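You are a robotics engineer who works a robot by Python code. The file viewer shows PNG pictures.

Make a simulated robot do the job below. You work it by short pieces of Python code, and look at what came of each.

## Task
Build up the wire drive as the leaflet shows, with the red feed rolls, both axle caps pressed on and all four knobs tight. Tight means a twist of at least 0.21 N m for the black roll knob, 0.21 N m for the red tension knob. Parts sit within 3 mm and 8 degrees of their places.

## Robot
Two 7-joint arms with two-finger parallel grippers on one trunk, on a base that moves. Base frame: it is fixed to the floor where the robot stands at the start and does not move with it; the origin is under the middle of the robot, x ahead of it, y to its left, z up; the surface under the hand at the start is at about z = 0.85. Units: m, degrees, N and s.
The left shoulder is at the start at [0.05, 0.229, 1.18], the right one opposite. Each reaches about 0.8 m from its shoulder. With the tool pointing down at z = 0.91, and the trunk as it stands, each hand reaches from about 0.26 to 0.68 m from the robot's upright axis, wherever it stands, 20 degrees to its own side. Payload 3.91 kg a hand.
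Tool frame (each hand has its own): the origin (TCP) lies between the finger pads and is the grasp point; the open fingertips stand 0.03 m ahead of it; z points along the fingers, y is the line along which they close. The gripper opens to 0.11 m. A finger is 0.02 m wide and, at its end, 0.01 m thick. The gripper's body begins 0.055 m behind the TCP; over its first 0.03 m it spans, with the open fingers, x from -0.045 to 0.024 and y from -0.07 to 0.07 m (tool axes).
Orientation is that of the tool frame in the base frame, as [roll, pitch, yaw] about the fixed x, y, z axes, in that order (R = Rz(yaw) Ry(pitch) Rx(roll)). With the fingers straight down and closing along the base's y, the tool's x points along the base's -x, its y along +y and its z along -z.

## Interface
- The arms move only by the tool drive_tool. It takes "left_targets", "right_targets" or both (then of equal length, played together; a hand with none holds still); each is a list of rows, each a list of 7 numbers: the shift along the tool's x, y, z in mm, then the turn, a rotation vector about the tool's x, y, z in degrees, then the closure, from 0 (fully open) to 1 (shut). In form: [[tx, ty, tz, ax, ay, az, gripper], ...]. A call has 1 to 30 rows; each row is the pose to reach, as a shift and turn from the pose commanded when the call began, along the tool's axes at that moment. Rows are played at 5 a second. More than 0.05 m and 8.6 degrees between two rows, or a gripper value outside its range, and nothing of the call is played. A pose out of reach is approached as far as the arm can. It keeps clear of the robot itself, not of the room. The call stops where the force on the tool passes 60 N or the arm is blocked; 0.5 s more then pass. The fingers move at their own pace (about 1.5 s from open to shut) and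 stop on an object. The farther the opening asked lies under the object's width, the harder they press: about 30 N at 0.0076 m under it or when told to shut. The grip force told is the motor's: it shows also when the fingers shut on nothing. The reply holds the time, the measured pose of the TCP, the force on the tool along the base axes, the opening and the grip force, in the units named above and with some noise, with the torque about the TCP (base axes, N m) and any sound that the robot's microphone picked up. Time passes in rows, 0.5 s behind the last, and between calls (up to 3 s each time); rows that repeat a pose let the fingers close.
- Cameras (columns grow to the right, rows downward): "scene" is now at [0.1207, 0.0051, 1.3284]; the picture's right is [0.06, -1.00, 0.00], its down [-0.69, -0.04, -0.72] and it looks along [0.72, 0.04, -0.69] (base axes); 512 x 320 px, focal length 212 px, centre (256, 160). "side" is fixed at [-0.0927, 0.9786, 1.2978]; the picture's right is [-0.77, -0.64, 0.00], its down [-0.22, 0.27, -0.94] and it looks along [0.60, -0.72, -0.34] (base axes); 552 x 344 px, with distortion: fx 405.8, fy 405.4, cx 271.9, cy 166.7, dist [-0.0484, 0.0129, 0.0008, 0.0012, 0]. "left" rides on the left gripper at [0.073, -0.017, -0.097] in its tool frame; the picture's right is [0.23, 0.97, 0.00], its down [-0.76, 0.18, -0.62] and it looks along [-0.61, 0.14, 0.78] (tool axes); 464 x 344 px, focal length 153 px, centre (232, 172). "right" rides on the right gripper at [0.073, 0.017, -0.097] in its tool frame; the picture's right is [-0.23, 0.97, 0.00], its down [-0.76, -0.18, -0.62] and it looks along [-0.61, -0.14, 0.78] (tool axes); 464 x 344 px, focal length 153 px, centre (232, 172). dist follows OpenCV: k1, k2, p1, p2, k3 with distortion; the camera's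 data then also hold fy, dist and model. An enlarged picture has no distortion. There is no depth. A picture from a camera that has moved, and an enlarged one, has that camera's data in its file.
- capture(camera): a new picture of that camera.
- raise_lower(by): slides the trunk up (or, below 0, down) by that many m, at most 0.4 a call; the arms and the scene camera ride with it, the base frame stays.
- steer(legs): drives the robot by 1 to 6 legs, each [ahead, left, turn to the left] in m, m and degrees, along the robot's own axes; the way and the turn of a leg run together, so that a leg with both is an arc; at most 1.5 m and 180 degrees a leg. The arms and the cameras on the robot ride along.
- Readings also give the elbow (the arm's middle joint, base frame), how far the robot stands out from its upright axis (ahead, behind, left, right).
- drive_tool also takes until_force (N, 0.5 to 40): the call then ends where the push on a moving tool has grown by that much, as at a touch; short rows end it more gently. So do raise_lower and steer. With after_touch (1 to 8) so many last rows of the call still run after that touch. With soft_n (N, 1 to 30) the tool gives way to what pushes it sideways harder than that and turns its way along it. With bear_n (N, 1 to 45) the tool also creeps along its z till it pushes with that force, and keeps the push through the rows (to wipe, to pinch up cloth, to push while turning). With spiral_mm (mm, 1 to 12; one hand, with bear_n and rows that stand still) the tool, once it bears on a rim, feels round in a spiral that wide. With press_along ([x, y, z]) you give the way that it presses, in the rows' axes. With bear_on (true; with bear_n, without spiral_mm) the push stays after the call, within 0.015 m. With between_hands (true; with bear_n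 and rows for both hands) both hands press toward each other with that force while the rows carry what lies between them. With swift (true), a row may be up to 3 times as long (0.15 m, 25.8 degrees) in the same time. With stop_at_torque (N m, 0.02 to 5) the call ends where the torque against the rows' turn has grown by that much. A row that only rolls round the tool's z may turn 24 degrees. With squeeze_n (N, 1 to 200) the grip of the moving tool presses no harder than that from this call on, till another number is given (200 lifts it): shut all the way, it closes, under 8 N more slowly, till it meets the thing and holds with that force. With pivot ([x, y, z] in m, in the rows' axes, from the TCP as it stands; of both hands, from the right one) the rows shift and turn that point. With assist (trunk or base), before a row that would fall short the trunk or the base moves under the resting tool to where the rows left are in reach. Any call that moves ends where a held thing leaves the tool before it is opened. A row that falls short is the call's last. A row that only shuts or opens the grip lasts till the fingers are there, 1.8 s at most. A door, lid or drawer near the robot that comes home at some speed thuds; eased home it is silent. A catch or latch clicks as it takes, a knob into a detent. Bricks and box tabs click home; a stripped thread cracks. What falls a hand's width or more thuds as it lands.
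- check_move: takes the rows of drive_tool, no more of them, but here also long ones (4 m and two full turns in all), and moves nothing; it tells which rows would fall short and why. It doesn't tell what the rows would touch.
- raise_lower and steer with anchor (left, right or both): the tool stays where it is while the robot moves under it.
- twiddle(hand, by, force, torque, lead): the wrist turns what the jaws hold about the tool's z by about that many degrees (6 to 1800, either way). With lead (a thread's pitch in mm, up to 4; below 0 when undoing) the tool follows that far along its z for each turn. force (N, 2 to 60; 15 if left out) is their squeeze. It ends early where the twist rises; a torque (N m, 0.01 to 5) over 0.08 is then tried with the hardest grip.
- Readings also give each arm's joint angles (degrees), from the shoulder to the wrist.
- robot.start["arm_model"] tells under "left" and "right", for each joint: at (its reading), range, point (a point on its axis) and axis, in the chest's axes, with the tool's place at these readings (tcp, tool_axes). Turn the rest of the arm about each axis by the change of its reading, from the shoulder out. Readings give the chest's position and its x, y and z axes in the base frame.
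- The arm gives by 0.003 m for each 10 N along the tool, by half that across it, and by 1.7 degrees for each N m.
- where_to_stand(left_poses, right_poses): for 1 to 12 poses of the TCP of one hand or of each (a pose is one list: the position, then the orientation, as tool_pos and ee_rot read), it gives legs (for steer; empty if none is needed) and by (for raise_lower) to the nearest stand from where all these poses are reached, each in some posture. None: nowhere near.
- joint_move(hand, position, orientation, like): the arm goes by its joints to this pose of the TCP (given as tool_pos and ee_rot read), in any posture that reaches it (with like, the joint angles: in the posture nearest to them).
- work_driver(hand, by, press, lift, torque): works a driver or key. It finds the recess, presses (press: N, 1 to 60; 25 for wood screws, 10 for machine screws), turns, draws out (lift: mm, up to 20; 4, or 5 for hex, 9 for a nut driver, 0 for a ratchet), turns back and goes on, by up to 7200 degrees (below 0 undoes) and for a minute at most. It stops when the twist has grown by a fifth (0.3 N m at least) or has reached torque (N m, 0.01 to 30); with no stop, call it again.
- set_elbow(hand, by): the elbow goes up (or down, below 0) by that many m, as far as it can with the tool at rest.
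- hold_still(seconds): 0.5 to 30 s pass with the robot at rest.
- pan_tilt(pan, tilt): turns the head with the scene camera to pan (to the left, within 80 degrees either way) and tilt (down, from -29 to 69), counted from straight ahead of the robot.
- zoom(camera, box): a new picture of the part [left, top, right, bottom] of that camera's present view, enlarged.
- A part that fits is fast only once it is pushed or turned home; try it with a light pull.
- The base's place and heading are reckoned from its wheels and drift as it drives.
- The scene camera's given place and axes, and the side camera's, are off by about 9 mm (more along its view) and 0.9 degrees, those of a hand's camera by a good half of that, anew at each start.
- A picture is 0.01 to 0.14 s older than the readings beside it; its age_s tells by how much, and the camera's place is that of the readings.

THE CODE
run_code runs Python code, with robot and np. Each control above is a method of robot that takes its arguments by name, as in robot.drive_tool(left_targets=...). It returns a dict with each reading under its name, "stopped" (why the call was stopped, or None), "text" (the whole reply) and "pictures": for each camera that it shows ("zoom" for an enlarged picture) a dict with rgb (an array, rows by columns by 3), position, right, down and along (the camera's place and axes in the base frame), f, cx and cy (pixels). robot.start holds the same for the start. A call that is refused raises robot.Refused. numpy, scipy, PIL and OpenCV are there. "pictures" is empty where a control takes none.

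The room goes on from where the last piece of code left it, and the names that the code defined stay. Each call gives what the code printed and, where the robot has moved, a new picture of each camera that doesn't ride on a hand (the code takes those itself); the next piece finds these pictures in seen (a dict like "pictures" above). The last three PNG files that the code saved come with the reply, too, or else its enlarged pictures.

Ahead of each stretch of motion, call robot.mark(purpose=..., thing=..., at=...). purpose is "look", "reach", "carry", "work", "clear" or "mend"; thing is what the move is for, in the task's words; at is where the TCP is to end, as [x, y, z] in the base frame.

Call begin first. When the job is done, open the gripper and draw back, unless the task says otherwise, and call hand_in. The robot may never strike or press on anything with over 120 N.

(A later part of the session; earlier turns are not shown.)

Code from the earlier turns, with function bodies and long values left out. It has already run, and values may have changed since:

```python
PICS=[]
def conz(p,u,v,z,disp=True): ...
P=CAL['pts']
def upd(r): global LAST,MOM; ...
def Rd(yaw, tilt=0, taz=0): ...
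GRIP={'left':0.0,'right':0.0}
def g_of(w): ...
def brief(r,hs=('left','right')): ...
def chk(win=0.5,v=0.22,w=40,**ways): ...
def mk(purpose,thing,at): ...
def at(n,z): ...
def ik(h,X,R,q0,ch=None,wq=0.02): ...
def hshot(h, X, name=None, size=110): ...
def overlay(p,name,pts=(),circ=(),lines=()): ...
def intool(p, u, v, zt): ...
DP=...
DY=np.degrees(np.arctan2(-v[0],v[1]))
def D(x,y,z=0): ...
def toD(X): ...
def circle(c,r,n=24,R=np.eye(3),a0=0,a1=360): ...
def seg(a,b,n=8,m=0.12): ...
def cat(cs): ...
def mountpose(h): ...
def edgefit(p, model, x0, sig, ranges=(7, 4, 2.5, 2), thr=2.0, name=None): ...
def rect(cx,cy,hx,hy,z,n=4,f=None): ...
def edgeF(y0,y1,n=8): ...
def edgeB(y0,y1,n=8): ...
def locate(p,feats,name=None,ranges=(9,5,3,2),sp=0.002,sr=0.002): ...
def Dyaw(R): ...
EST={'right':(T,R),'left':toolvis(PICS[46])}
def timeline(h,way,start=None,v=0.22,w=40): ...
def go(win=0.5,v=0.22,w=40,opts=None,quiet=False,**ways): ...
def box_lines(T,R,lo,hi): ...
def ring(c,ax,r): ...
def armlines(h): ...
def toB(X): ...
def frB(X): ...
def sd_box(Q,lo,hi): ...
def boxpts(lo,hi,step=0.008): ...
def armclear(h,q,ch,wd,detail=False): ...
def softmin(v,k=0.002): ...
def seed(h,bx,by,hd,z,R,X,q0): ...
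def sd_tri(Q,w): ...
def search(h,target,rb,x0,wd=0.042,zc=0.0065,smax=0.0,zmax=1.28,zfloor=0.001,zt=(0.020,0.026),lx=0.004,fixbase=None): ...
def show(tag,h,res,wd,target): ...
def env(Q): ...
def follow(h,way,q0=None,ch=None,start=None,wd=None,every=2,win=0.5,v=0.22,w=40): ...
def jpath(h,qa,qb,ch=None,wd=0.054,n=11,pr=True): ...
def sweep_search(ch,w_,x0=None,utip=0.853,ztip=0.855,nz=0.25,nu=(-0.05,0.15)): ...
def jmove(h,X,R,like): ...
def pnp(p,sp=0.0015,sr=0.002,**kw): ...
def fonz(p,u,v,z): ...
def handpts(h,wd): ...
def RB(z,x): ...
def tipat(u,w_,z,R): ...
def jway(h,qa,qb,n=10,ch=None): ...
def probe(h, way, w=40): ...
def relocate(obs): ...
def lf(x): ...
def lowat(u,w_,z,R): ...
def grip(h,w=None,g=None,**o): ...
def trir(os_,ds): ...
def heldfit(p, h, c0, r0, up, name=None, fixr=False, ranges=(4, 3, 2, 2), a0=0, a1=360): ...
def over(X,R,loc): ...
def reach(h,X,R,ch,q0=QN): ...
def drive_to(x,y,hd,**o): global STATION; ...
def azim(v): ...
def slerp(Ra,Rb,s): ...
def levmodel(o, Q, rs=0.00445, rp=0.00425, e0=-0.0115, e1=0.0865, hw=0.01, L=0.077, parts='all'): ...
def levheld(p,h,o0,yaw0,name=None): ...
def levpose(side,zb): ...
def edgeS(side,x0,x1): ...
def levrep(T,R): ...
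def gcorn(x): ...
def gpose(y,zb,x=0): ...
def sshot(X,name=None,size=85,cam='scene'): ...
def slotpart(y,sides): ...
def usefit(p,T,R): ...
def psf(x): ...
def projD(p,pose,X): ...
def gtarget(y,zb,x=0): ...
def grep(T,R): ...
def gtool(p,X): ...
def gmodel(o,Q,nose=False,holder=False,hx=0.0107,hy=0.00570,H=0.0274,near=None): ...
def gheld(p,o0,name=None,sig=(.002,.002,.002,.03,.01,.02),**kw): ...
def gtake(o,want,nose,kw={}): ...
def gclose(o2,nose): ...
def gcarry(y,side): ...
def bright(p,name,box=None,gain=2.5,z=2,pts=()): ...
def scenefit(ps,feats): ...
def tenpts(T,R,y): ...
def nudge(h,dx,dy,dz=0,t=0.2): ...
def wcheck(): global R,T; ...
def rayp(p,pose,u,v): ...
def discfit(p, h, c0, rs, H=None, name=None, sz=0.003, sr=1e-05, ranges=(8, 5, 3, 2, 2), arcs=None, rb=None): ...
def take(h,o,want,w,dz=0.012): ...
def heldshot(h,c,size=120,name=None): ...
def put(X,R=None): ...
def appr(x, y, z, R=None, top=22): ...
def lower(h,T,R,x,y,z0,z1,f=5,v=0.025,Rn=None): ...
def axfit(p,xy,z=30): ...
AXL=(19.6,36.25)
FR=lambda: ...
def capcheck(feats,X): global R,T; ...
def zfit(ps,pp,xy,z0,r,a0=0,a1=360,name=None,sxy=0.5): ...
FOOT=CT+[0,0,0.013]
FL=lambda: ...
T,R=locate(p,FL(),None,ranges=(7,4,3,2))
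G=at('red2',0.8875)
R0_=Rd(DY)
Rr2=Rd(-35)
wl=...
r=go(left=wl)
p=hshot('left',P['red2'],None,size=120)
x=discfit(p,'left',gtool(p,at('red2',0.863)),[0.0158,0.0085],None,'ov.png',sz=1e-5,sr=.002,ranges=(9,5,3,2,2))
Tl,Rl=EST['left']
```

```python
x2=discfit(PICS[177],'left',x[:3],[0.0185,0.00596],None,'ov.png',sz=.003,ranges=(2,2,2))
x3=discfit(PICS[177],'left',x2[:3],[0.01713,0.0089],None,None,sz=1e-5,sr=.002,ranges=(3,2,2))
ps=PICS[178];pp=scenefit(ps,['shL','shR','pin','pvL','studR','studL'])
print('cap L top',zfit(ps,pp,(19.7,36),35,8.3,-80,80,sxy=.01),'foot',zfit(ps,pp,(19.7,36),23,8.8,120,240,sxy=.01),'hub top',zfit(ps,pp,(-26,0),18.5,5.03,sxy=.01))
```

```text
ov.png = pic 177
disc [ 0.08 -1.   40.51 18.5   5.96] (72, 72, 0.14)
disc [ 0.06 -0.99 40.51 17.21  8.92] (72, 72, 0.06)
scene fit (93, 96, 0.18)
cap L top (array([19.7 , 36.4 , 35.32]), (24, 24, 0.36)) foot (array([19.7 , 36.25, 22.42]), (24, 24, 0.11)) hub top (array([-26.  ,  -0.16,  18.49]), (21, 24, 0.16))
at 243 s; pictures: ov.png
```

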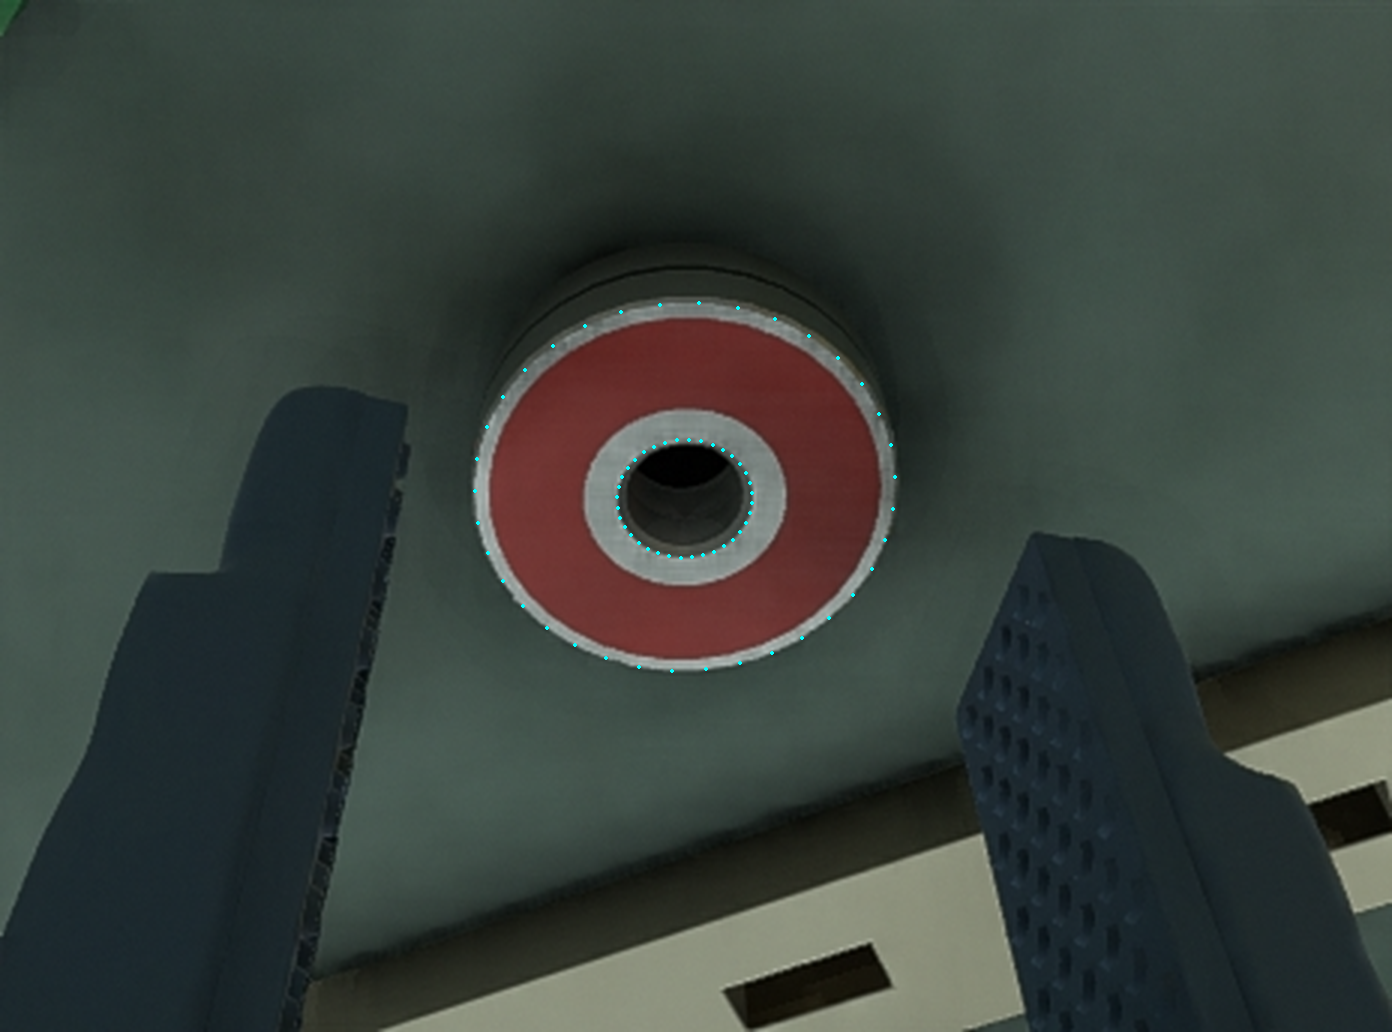

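```python
RED=[0.01721,0.00892]
r=take('left',x3[:3],np.array([0,0,0.0243]),0.048,dz=0.009)
p=heldshot('left',[0,0,0.024])
x=discfit(p,'left',[0,0,0.0243],RED,None,'ov.png',sz=.003,arcs=[(-55,40),(0,360)])
x=discfit(p,'left',x[:3],[RED[0],RED[0],RED[1]],None,'ov.png',sz=.003,arcs=[(-55,40),(125,215),(0,360)],ranges=(3,2,2))
FOOT=x[:3]+[0,0,0.012]
wg=[dict(d=[0,0,0.025],v=0.1),dict(d=[-0.005,-0.03,0.06],v=0.2,R=slerp(Rr2,R0_,0.2)),dict(p=[0.64,0.03,1.012],R=slerp(Rr2,R0_,0.65)),dict(p=put(D(5,10,66),R0_),R=R0_)]+appr(-20,-36,38,R0_,top=18)
q,st=follow('left',wg,every=2,wd=0.037)
c=chk(left=wg+[dict(p=put(D(-20,-36,12),R0_))])
```

```text
left width 0.0369 force 30.0 F [0.5, -0.5, -0.8] t 244.9 None
ov.png = pic 179
disc [ 0.42 -0.19 23.66 17.21  8.92] (72, 72, 0.1)
ov.png = pic 179
disc [ 0.44 -0.21 23.62 17.21 17.21  8.92] (108, 108, 0.12)
2 [719. 140. 906.] [  71.   15.  -84.   37. -102.   76.  -12.] err 0.0 elb [ 447.  242. 1172.] restH 56.2 zmin 0.8757
4 [711. 111. 964.] [  76.   18.  -83.   49. -102.   83.    3.] err 0.0 elb [ 451.  257. 1196.] restH 59.6 zmin 0.9341
6 [670.  47. 997.] [  77.   18.  -82.   63. -103.   88.   28.] err 0.0 elb [ 453.  255. 1202.] restH 70.8 zmin 0.9668
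8 [ 618.  -21. 1012.] [  77.   14.  -83.   73. -103.   91.   51.] err 0.0 elb [ 457.  233. 1204.] restH 56.5 zmin 0.9822
10 [ 559.  -86. 1014.] [  77.    7.  -85.   79. -103.   91.   71.] err 0.0 elb [ 459.  198. 1201.] restH 24.0 zmin 0.9836
12 [ 511. -147. 1005.] [  76.   -2.  -87.   79. -104.   91.   83.] err 0.0 elb [ 455.  149. 1196.] restH 15.0 zmin 0.9746
14 [ 505. -162.  987.] [  75.   -5.  -89.   76. -105.   89.   83.] err 0.0 elb [ 450.  134. 1189.] restH -2.4 zmin 0.9572
16 [ 505. -162.  986.] [  75.   -5.  -89.   76. -105.   89.   83.] err 0.0 elb [ 450.  133. 1189.] restH -3.4 zmin 0.9562
16 rows: every row is in reach
at 245 s; pictures: scene, side, ov.png
```

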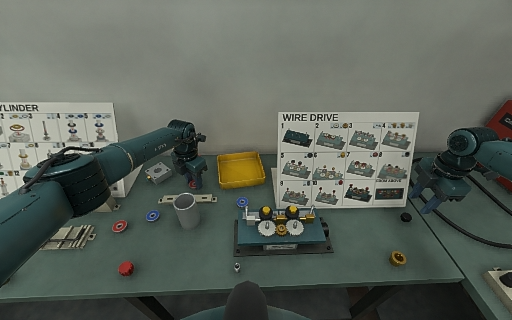

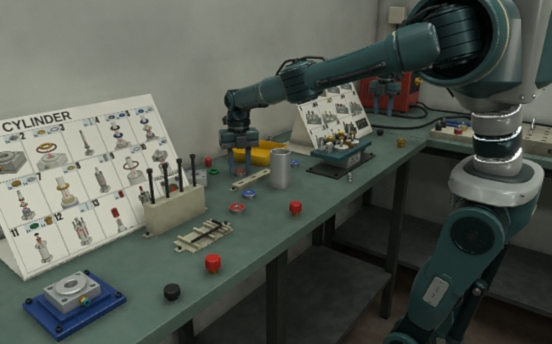

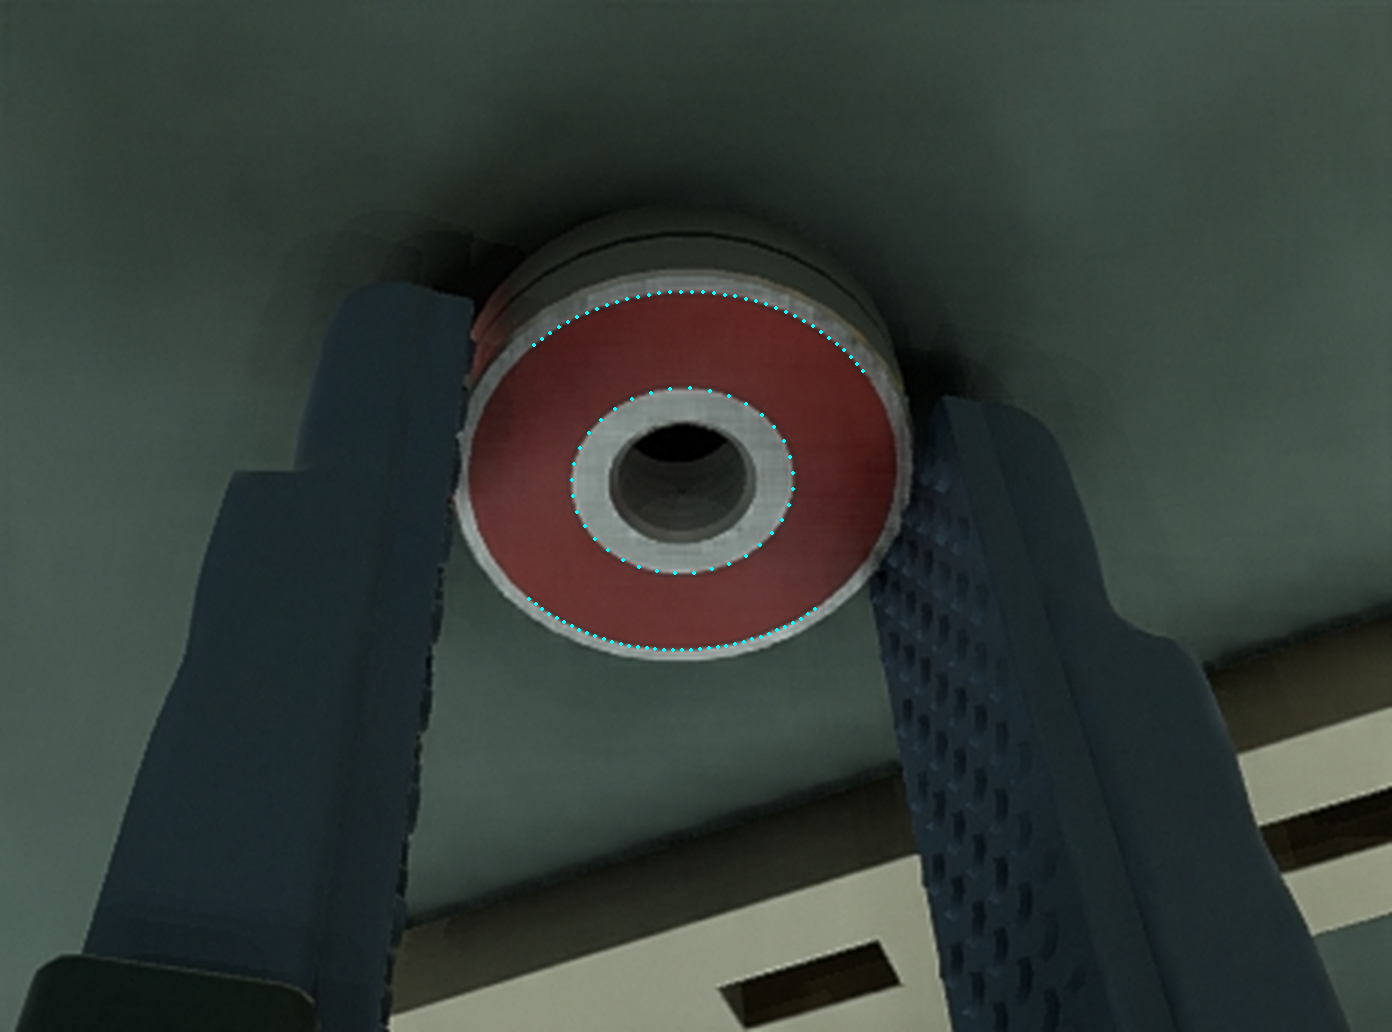

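```python
mk('carry','red feed roll',put(D(-20,-36,13.5),R0_))
r=go(left=wg)
p=hshot('left',D(5,-30,20),None,size=280)
overlay(p,'ov.png',pts=[P[k] for k in DP])
```

```text
left reading - command [-1.4 -2.7  0.2] 
t 248.2 stopped: None
  left [ 509.6 -144.2  986.4] [-180.     0.1    2. ] F [0.1, 0.0, -0.5] M [0.01, 0.03, 0.0] w 0.0369 gf 30.4 q [73.5, -5.3, -87.0, 75.1, -106.9, 90.2, 82.5] elb [0.4435, 0.1404, 1.1808]
  * left joints allow a turn about the tool's z of : [250.0, -90.0]
  * stops so far : 1
ov.png = pic 180 left
at 248 s; pictures: scene, side, ov.png
```

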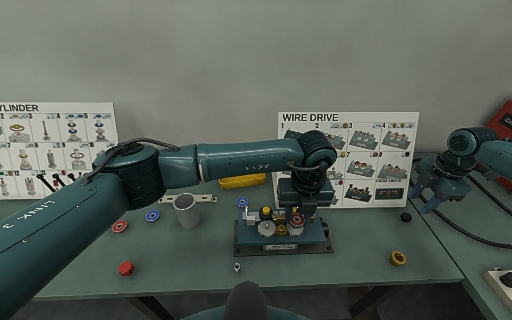

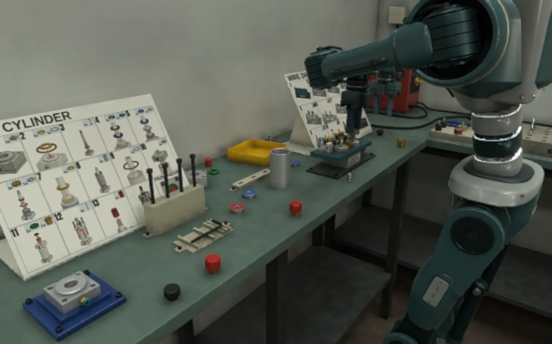

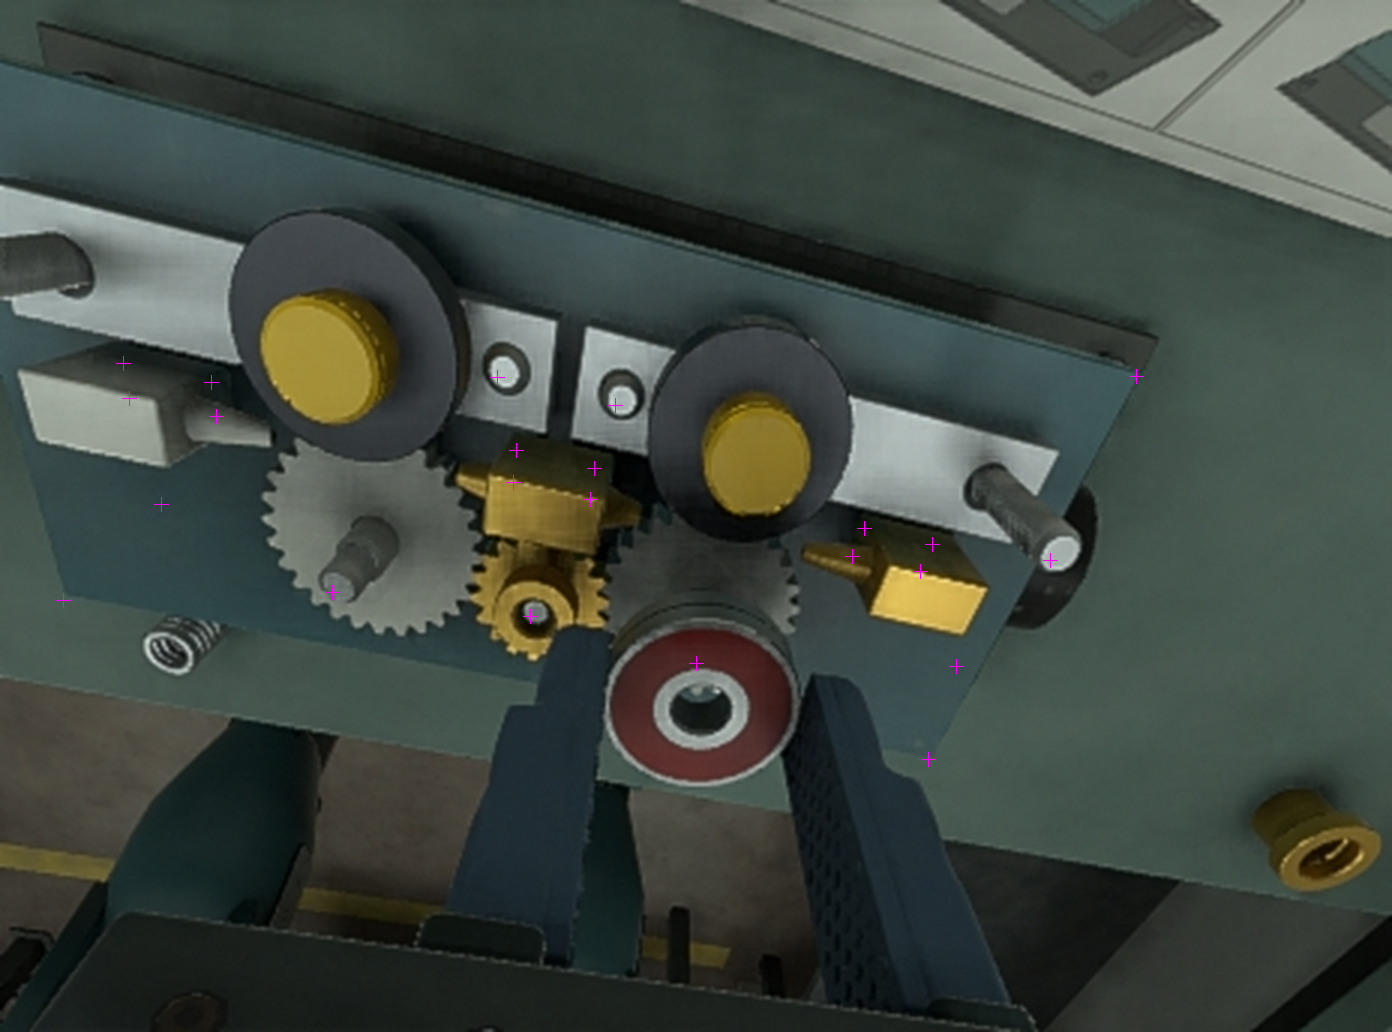

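```python
p=PICS[180]
F0=lambda:['pvL','pvR','pin','shL','studR',edgeB(-105,70),edgeF(50,105),edgeS(-1,15,43)]
T,R=locate(p,F0(),'ov.png',ranges=(7,4,3,2));print('foot',toD(T+R@FOOT).round(2),'lean',np.degrees(R[:2,2]).round(2))
pc=heldshot('left',[0,0,0.024])
x=discfit(pc,'left',FOOT-[0,0,0.012],[RED[0],RED[0],RED[1]],None,None,sz=.003,arcs=[(-55,40),(125,215),(0,360)],ranges=(3,2,2))
```

```text
ov.png = pic 180
locate: shift [-0.96  0.89  0.73] rot [-0.02  0.01  0.  ] (106, 106, 0.25)
foot [-21.44 -35.49  38.38] lean [-0.23  0.03]
disc [ 0.47 -0.21 23.62 17.21 17.21  8.92] (108, 108, 0.14)
at 248 s; pictures: ov.png
```

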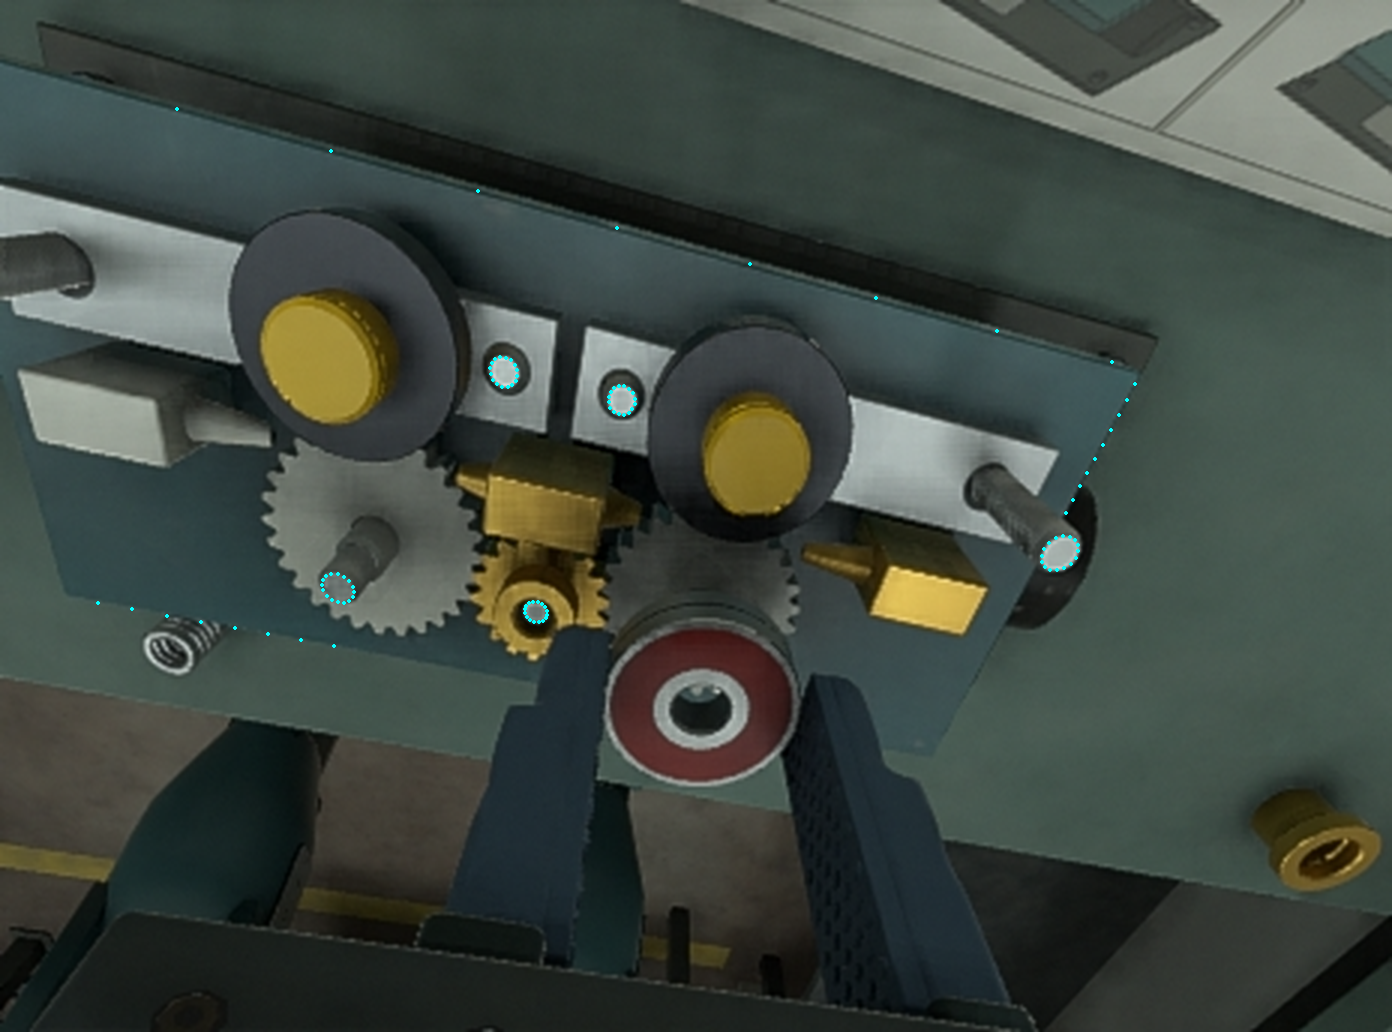

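```python
r=lower('left',T,R,-19.9,-35.9,35.5,14,f=4)
p=hshot('left',D(5,-30,20),None,size=280)
T,R=locate(p,['pvL','pvR','shL','studR',edgeB(-100,60),edgeF(50,105),edgeS(-1,15,43)],'ov.png',ranges=(7,4,3,2));print('foot',toD(T+R@FOOT).round(2))
ps=sshot(D(-20,-30,20),'s_g.png',60)
```

```text
left reading - command [ 1.6 -1.7  7.4] (took the reading)
t 250.0 stopped: stopped in row 6 (left hand): the force on the tool changed by as much as was asked; the commanded pose now lies on the row's line, as far along as the tool got
  left [ 513.6 -144.6  969.6] [-180.     0.1    2. ] F [0.5, -0.6, -1.1] M [0.0, 0.04, 0.0] w 0.0369 gf 29.8 q [72.2, -5.8, -88.1, 73.1, -107.9, 88.4, 81.3] elb [0.4408, 0.1382, 1.1743]
  * left joints allow a turn about the tool's z of : [250.0, -110.0]
  * stops so far : 1
  * stopped in row 6 (left hand) : the force on the tool changed by as much as was asked; the commanded pose now lies on the row's line, as far along as the tool got
ov.png = pic 182
locate: shift [0.19 0.22 0.87] rot [-0.04 -0.01 -0.03] (86, 90, 0.16)
foot [-18.25 -36.34  21.9 ]
s_g.png = pic 183 scene f 1807.6
at 250 s; pictures: scene, side, ov.png, s_g.png
```

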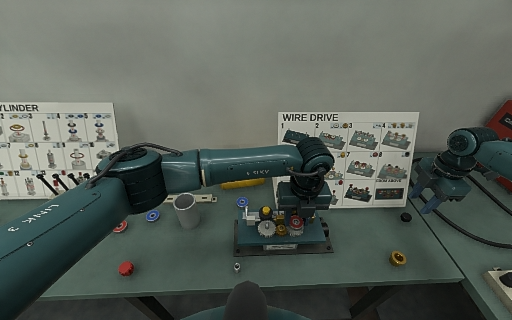

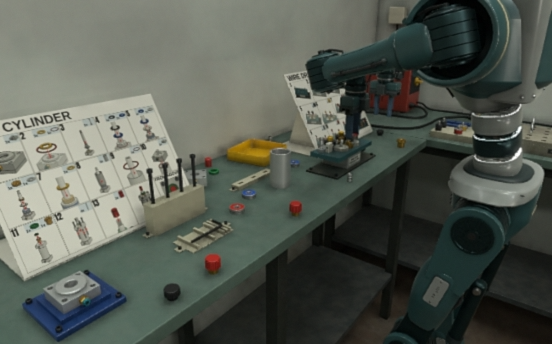

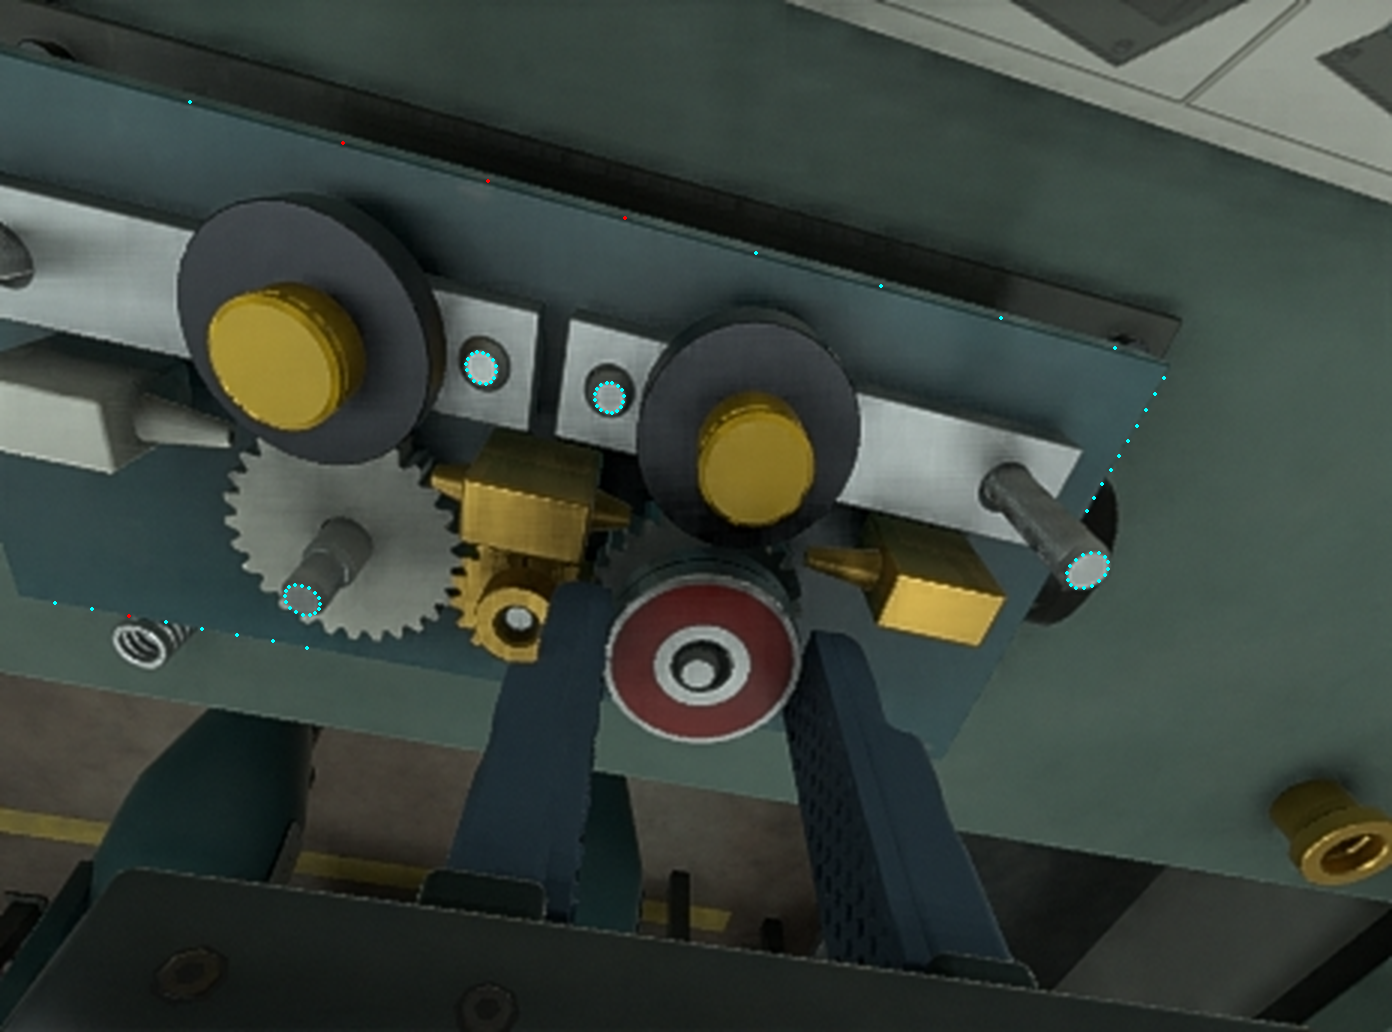

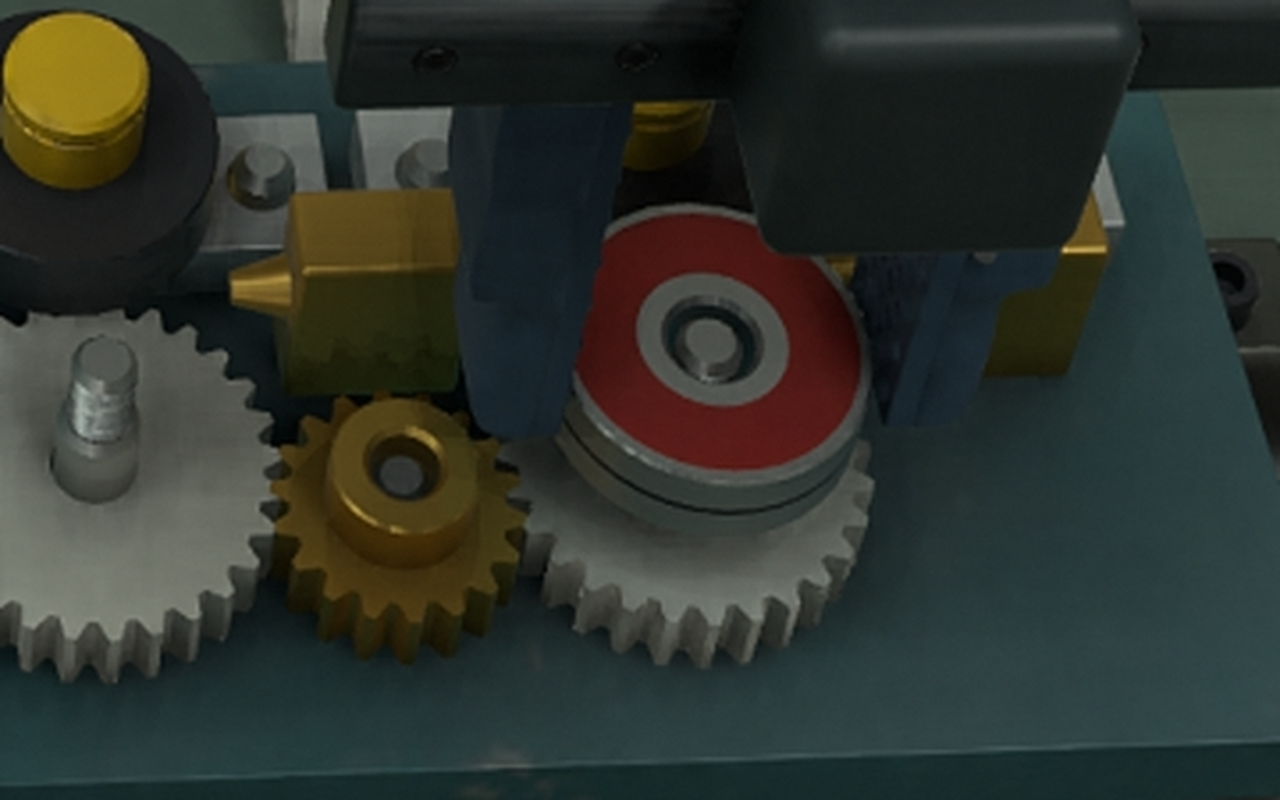

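```python
import inspect
print(T,R,FOOT)
print(EST['left'])
print(toD(T+R@FOOT))
print(GRIP)
```

```text
[ 0.5137 -0.1433  0.9701] [[ 0.9993  0.0358 -0.0049]
 [ 0.0358 -0.9994  0.0011]
 [-0.0049 -0.0013 -1.    ]] [ 0.0004 -0.0002  0.0356]
(array([ 0.5136, -0.1446,  0.9696]), array([[ 0.9994,  0.0345, -0.0017],
       [ 0.0345, -0.9994, -0.0001],
       [-0.0017, -0.    , -1.    ]]))
[-18.254  -36.3437  21.9   ]
{'left': 1, 'right': 0.6182}
at 250 s; pictures: none, as the robot has not moved
```

```python
p=hshot('left',D(-20,-36,25),'a.png',size=160)
s=sshot(D(-20,-36,25),'b.png',size=85)
s2=sshot(D(-20,-36,25),'c.png',size=90,cam='side')
```

```text
a.png = pic 184 left f 443.9
b.png = pic 185 scene f 1276.0
c.png = pic 186 side f 2472.5
at 250 s; pictures: a.png, b.png, c.png
```

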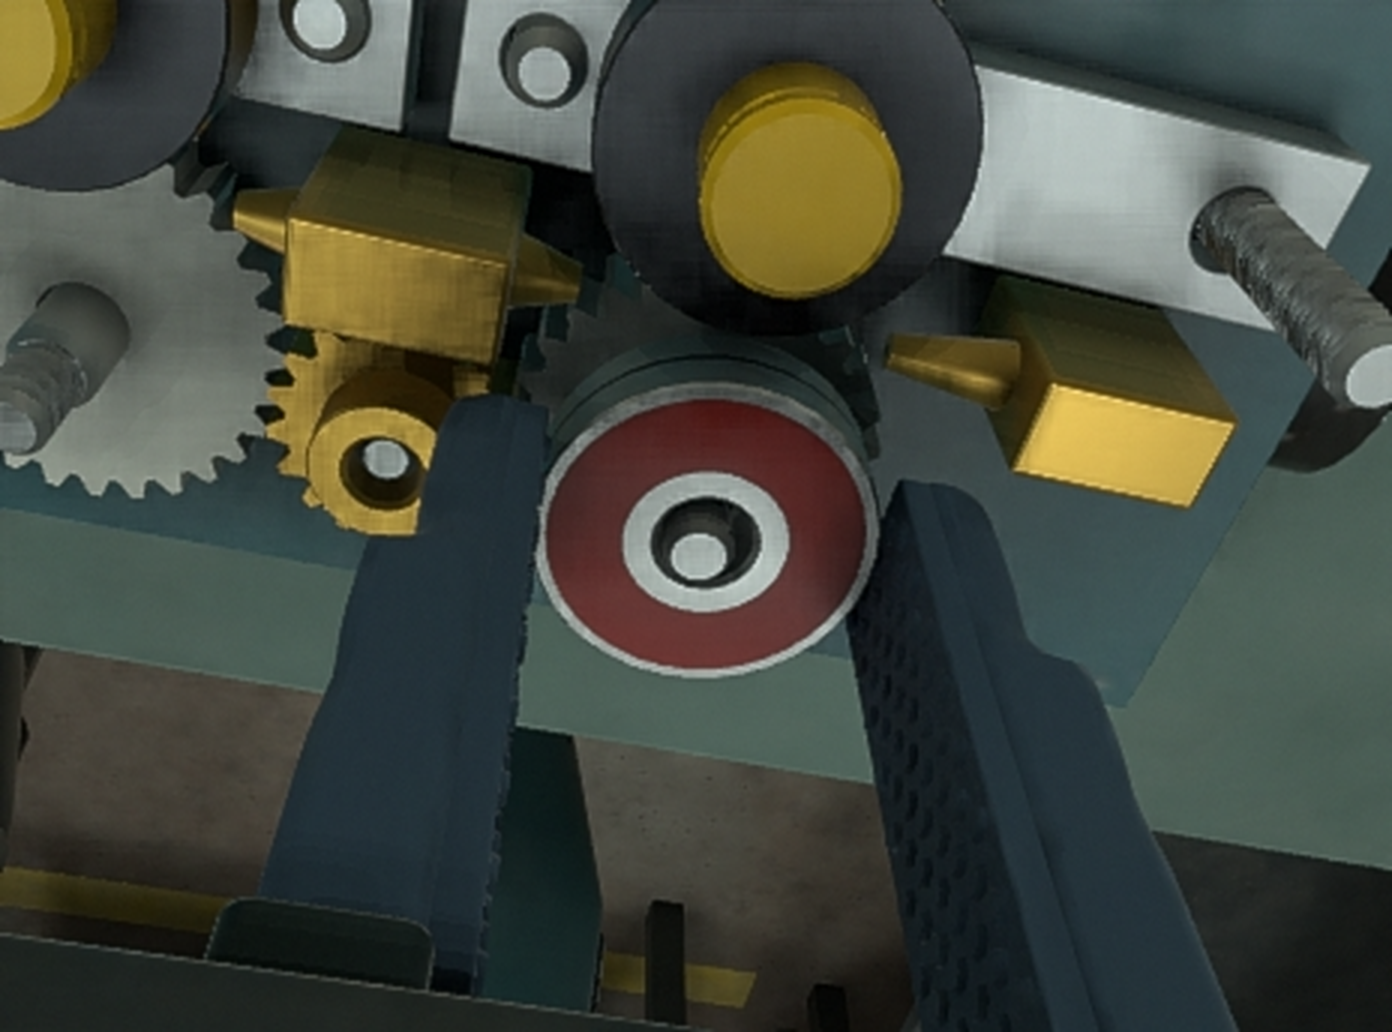

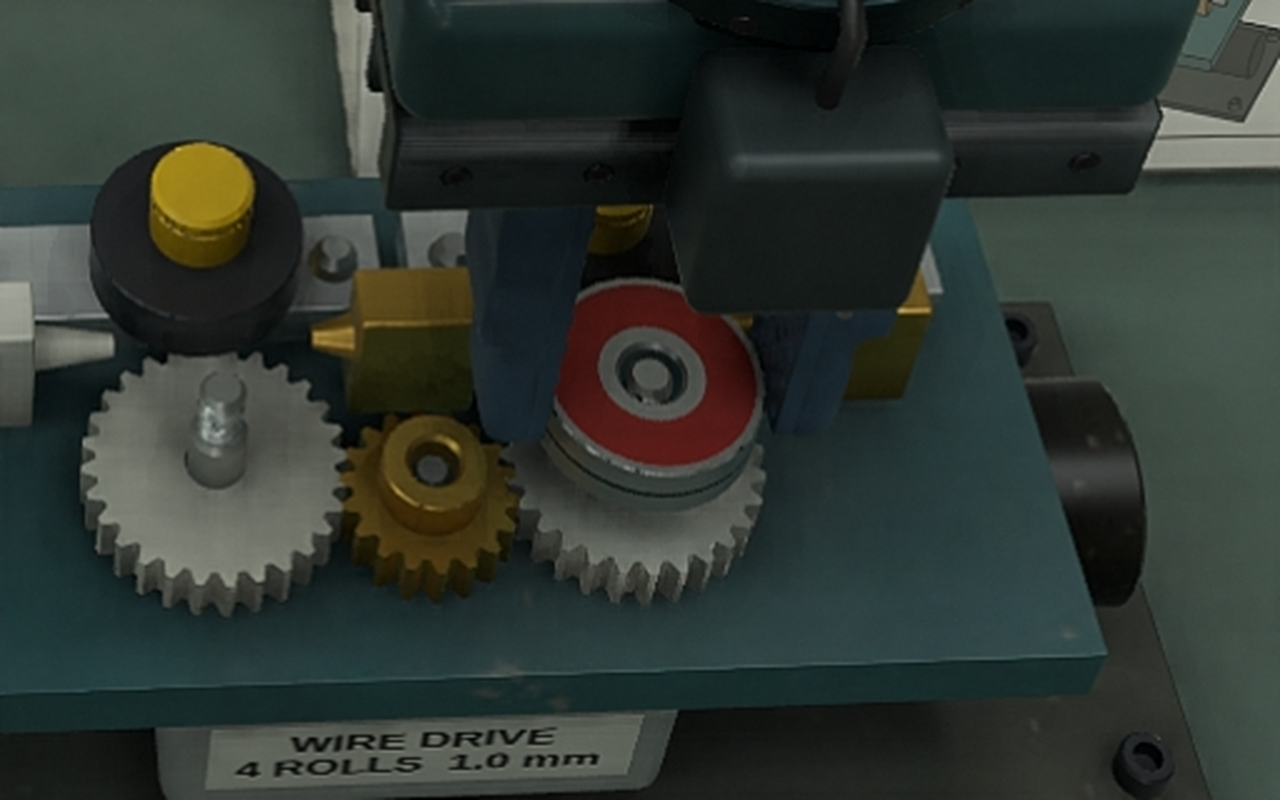

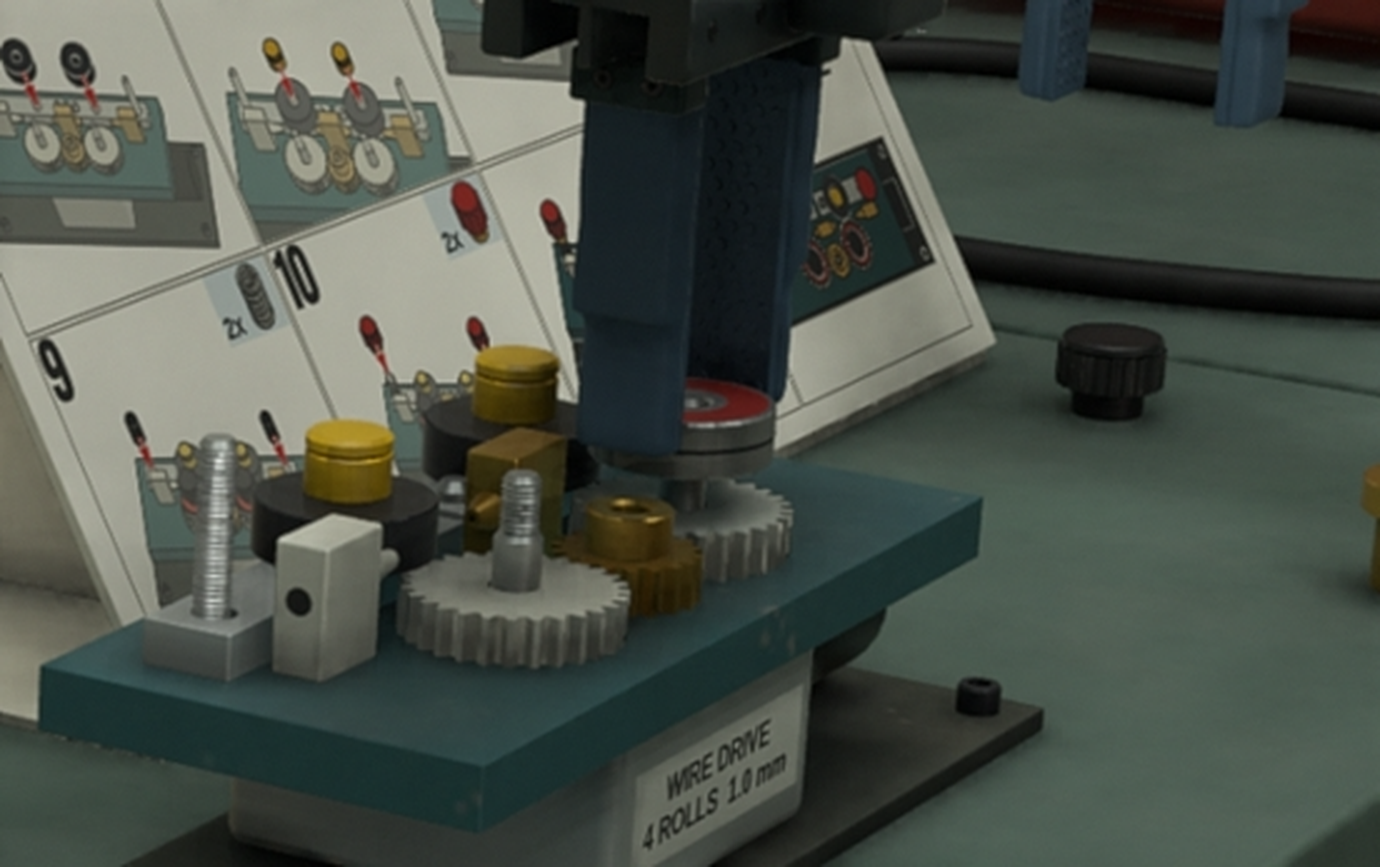

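```python
EST['left']=(T,R)
r=nudge('left',-0.7,0.2,0.2)
brief(r,('left',))
p=hshot('left',D(-20,-36,25),'a.png',size=160)
T,R=locate(p,F0())
print(toD(T+R@FOOT))
```

```text
t 250.5 stopped: None
  left [ 512.1 -143.3  968.8] [-180.     0.1    2. ] F [-0.4, 1.2, -0.8] M [0.01, -0.01, 0.0] w 0.0369 gf 29.6 q [72.2, -5.7, -88.2, 73.3, -108.0, 88.4, 81.5] elb [0.442, 0.1406, 1.172]
  * left joints allow a turn about the tool's z of : [250.0, -110.0]
  * stops so far : 1
a.png = pic 187 left f 443.9
locate: shift [-1.28  0.2   0.9 ] rot [-0.01 -0.03 -0.  ] (55, 106, 0.19)
[-19.0875 -36.3198  21.3888]
at 251 s; pictures: scene, side, a.png
```

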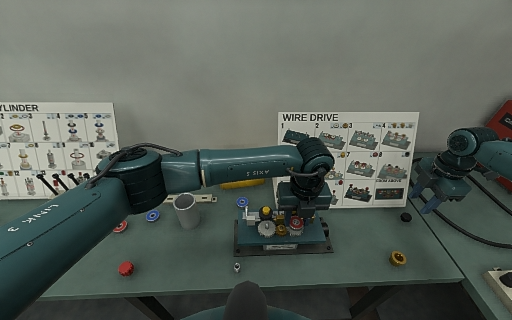

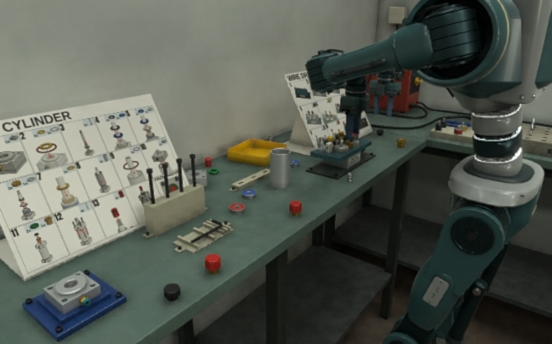

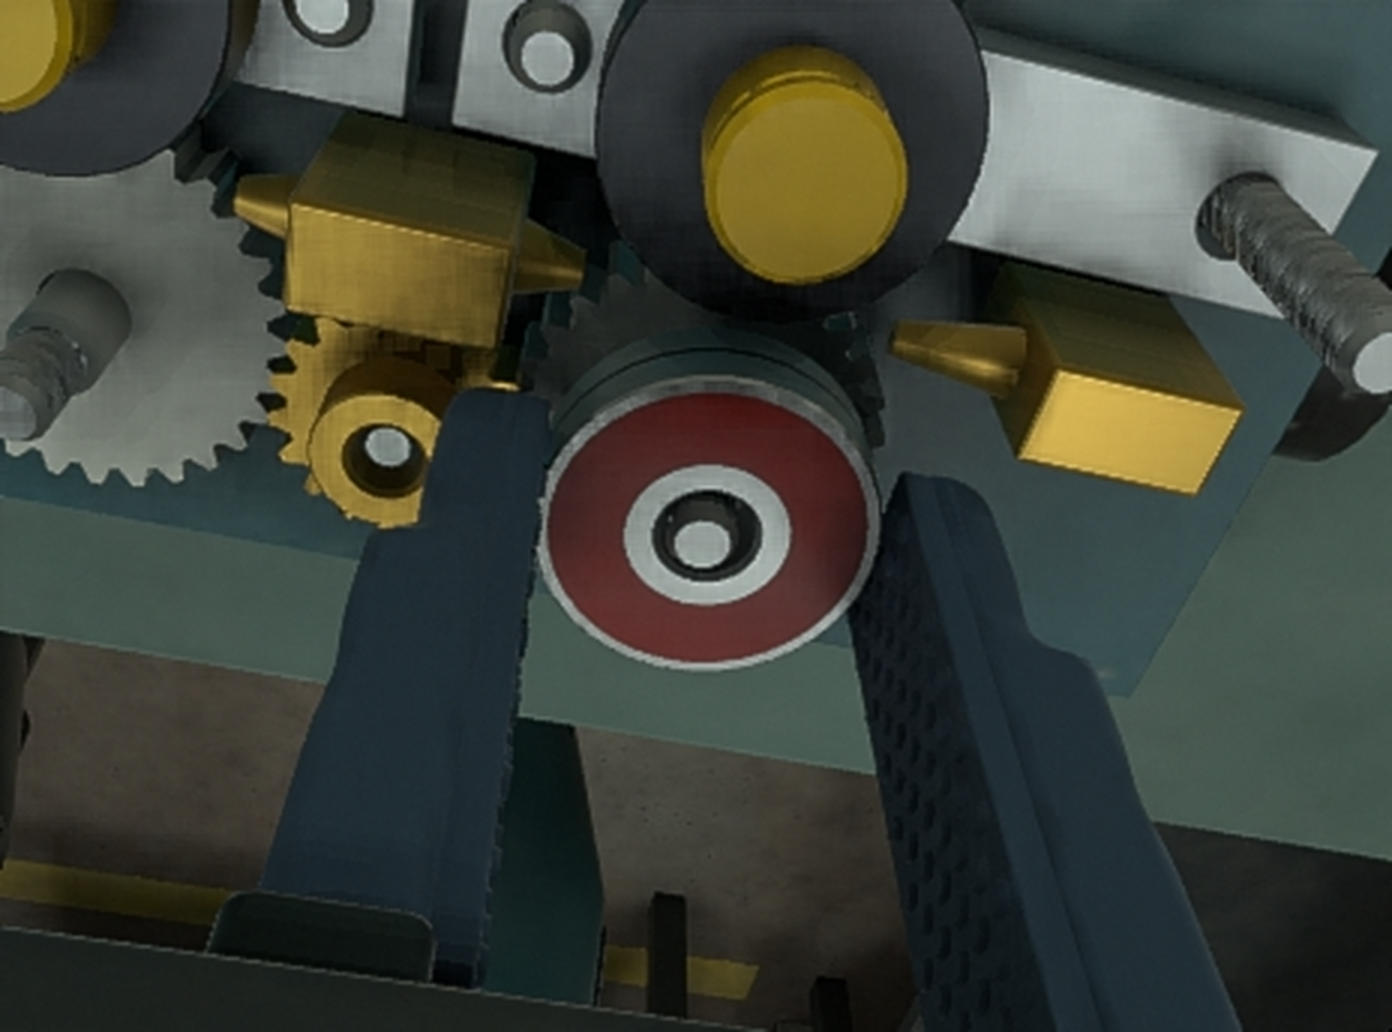

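```python
EST['left']=(T,R)
r=go(win=0.2,opts=dict(until_force=5),left=[dict(p=put(D(-19.7,-36.2,20.5),R),R=R,t=0.2),dict(p=put(D(-19.8,-36.2,14.6),R),v=0.025)])
p=hshot('left',D(-20,-36,25),'a.png',size=160)
T,R=locate(p,F0())
print(toD(T+R@FOOT))
```

```text
left reading - command [-0.3 -0.2 -0. ] 
t 251.6 stopped: None
  left [ 511.8 -143.5  962.8] [-179.9   -0.1    2.1] F [2.9, 0.1, -0.5] M [-0.03, -0.08, -0.02] w 0.0369 gf 30.5 q [71.5, -5.7, -88.8, 73.2, -108.6, 87.7, 81.6] elb [0.439, 0.1377, 1.173]
  * left joints allow a turn about the tool's z of : [250.0, -110.0]
  * stops so far : 1
a.png = pic 188 left f 443.9
locate: shift [0.61 1.33 0.17] rot [ 0.01 -0.    0.02] (40, 106, 0.14)
[-19.6984 -35.6707  13.3392]
at 252 s; pictures: scene, side, a.png
```

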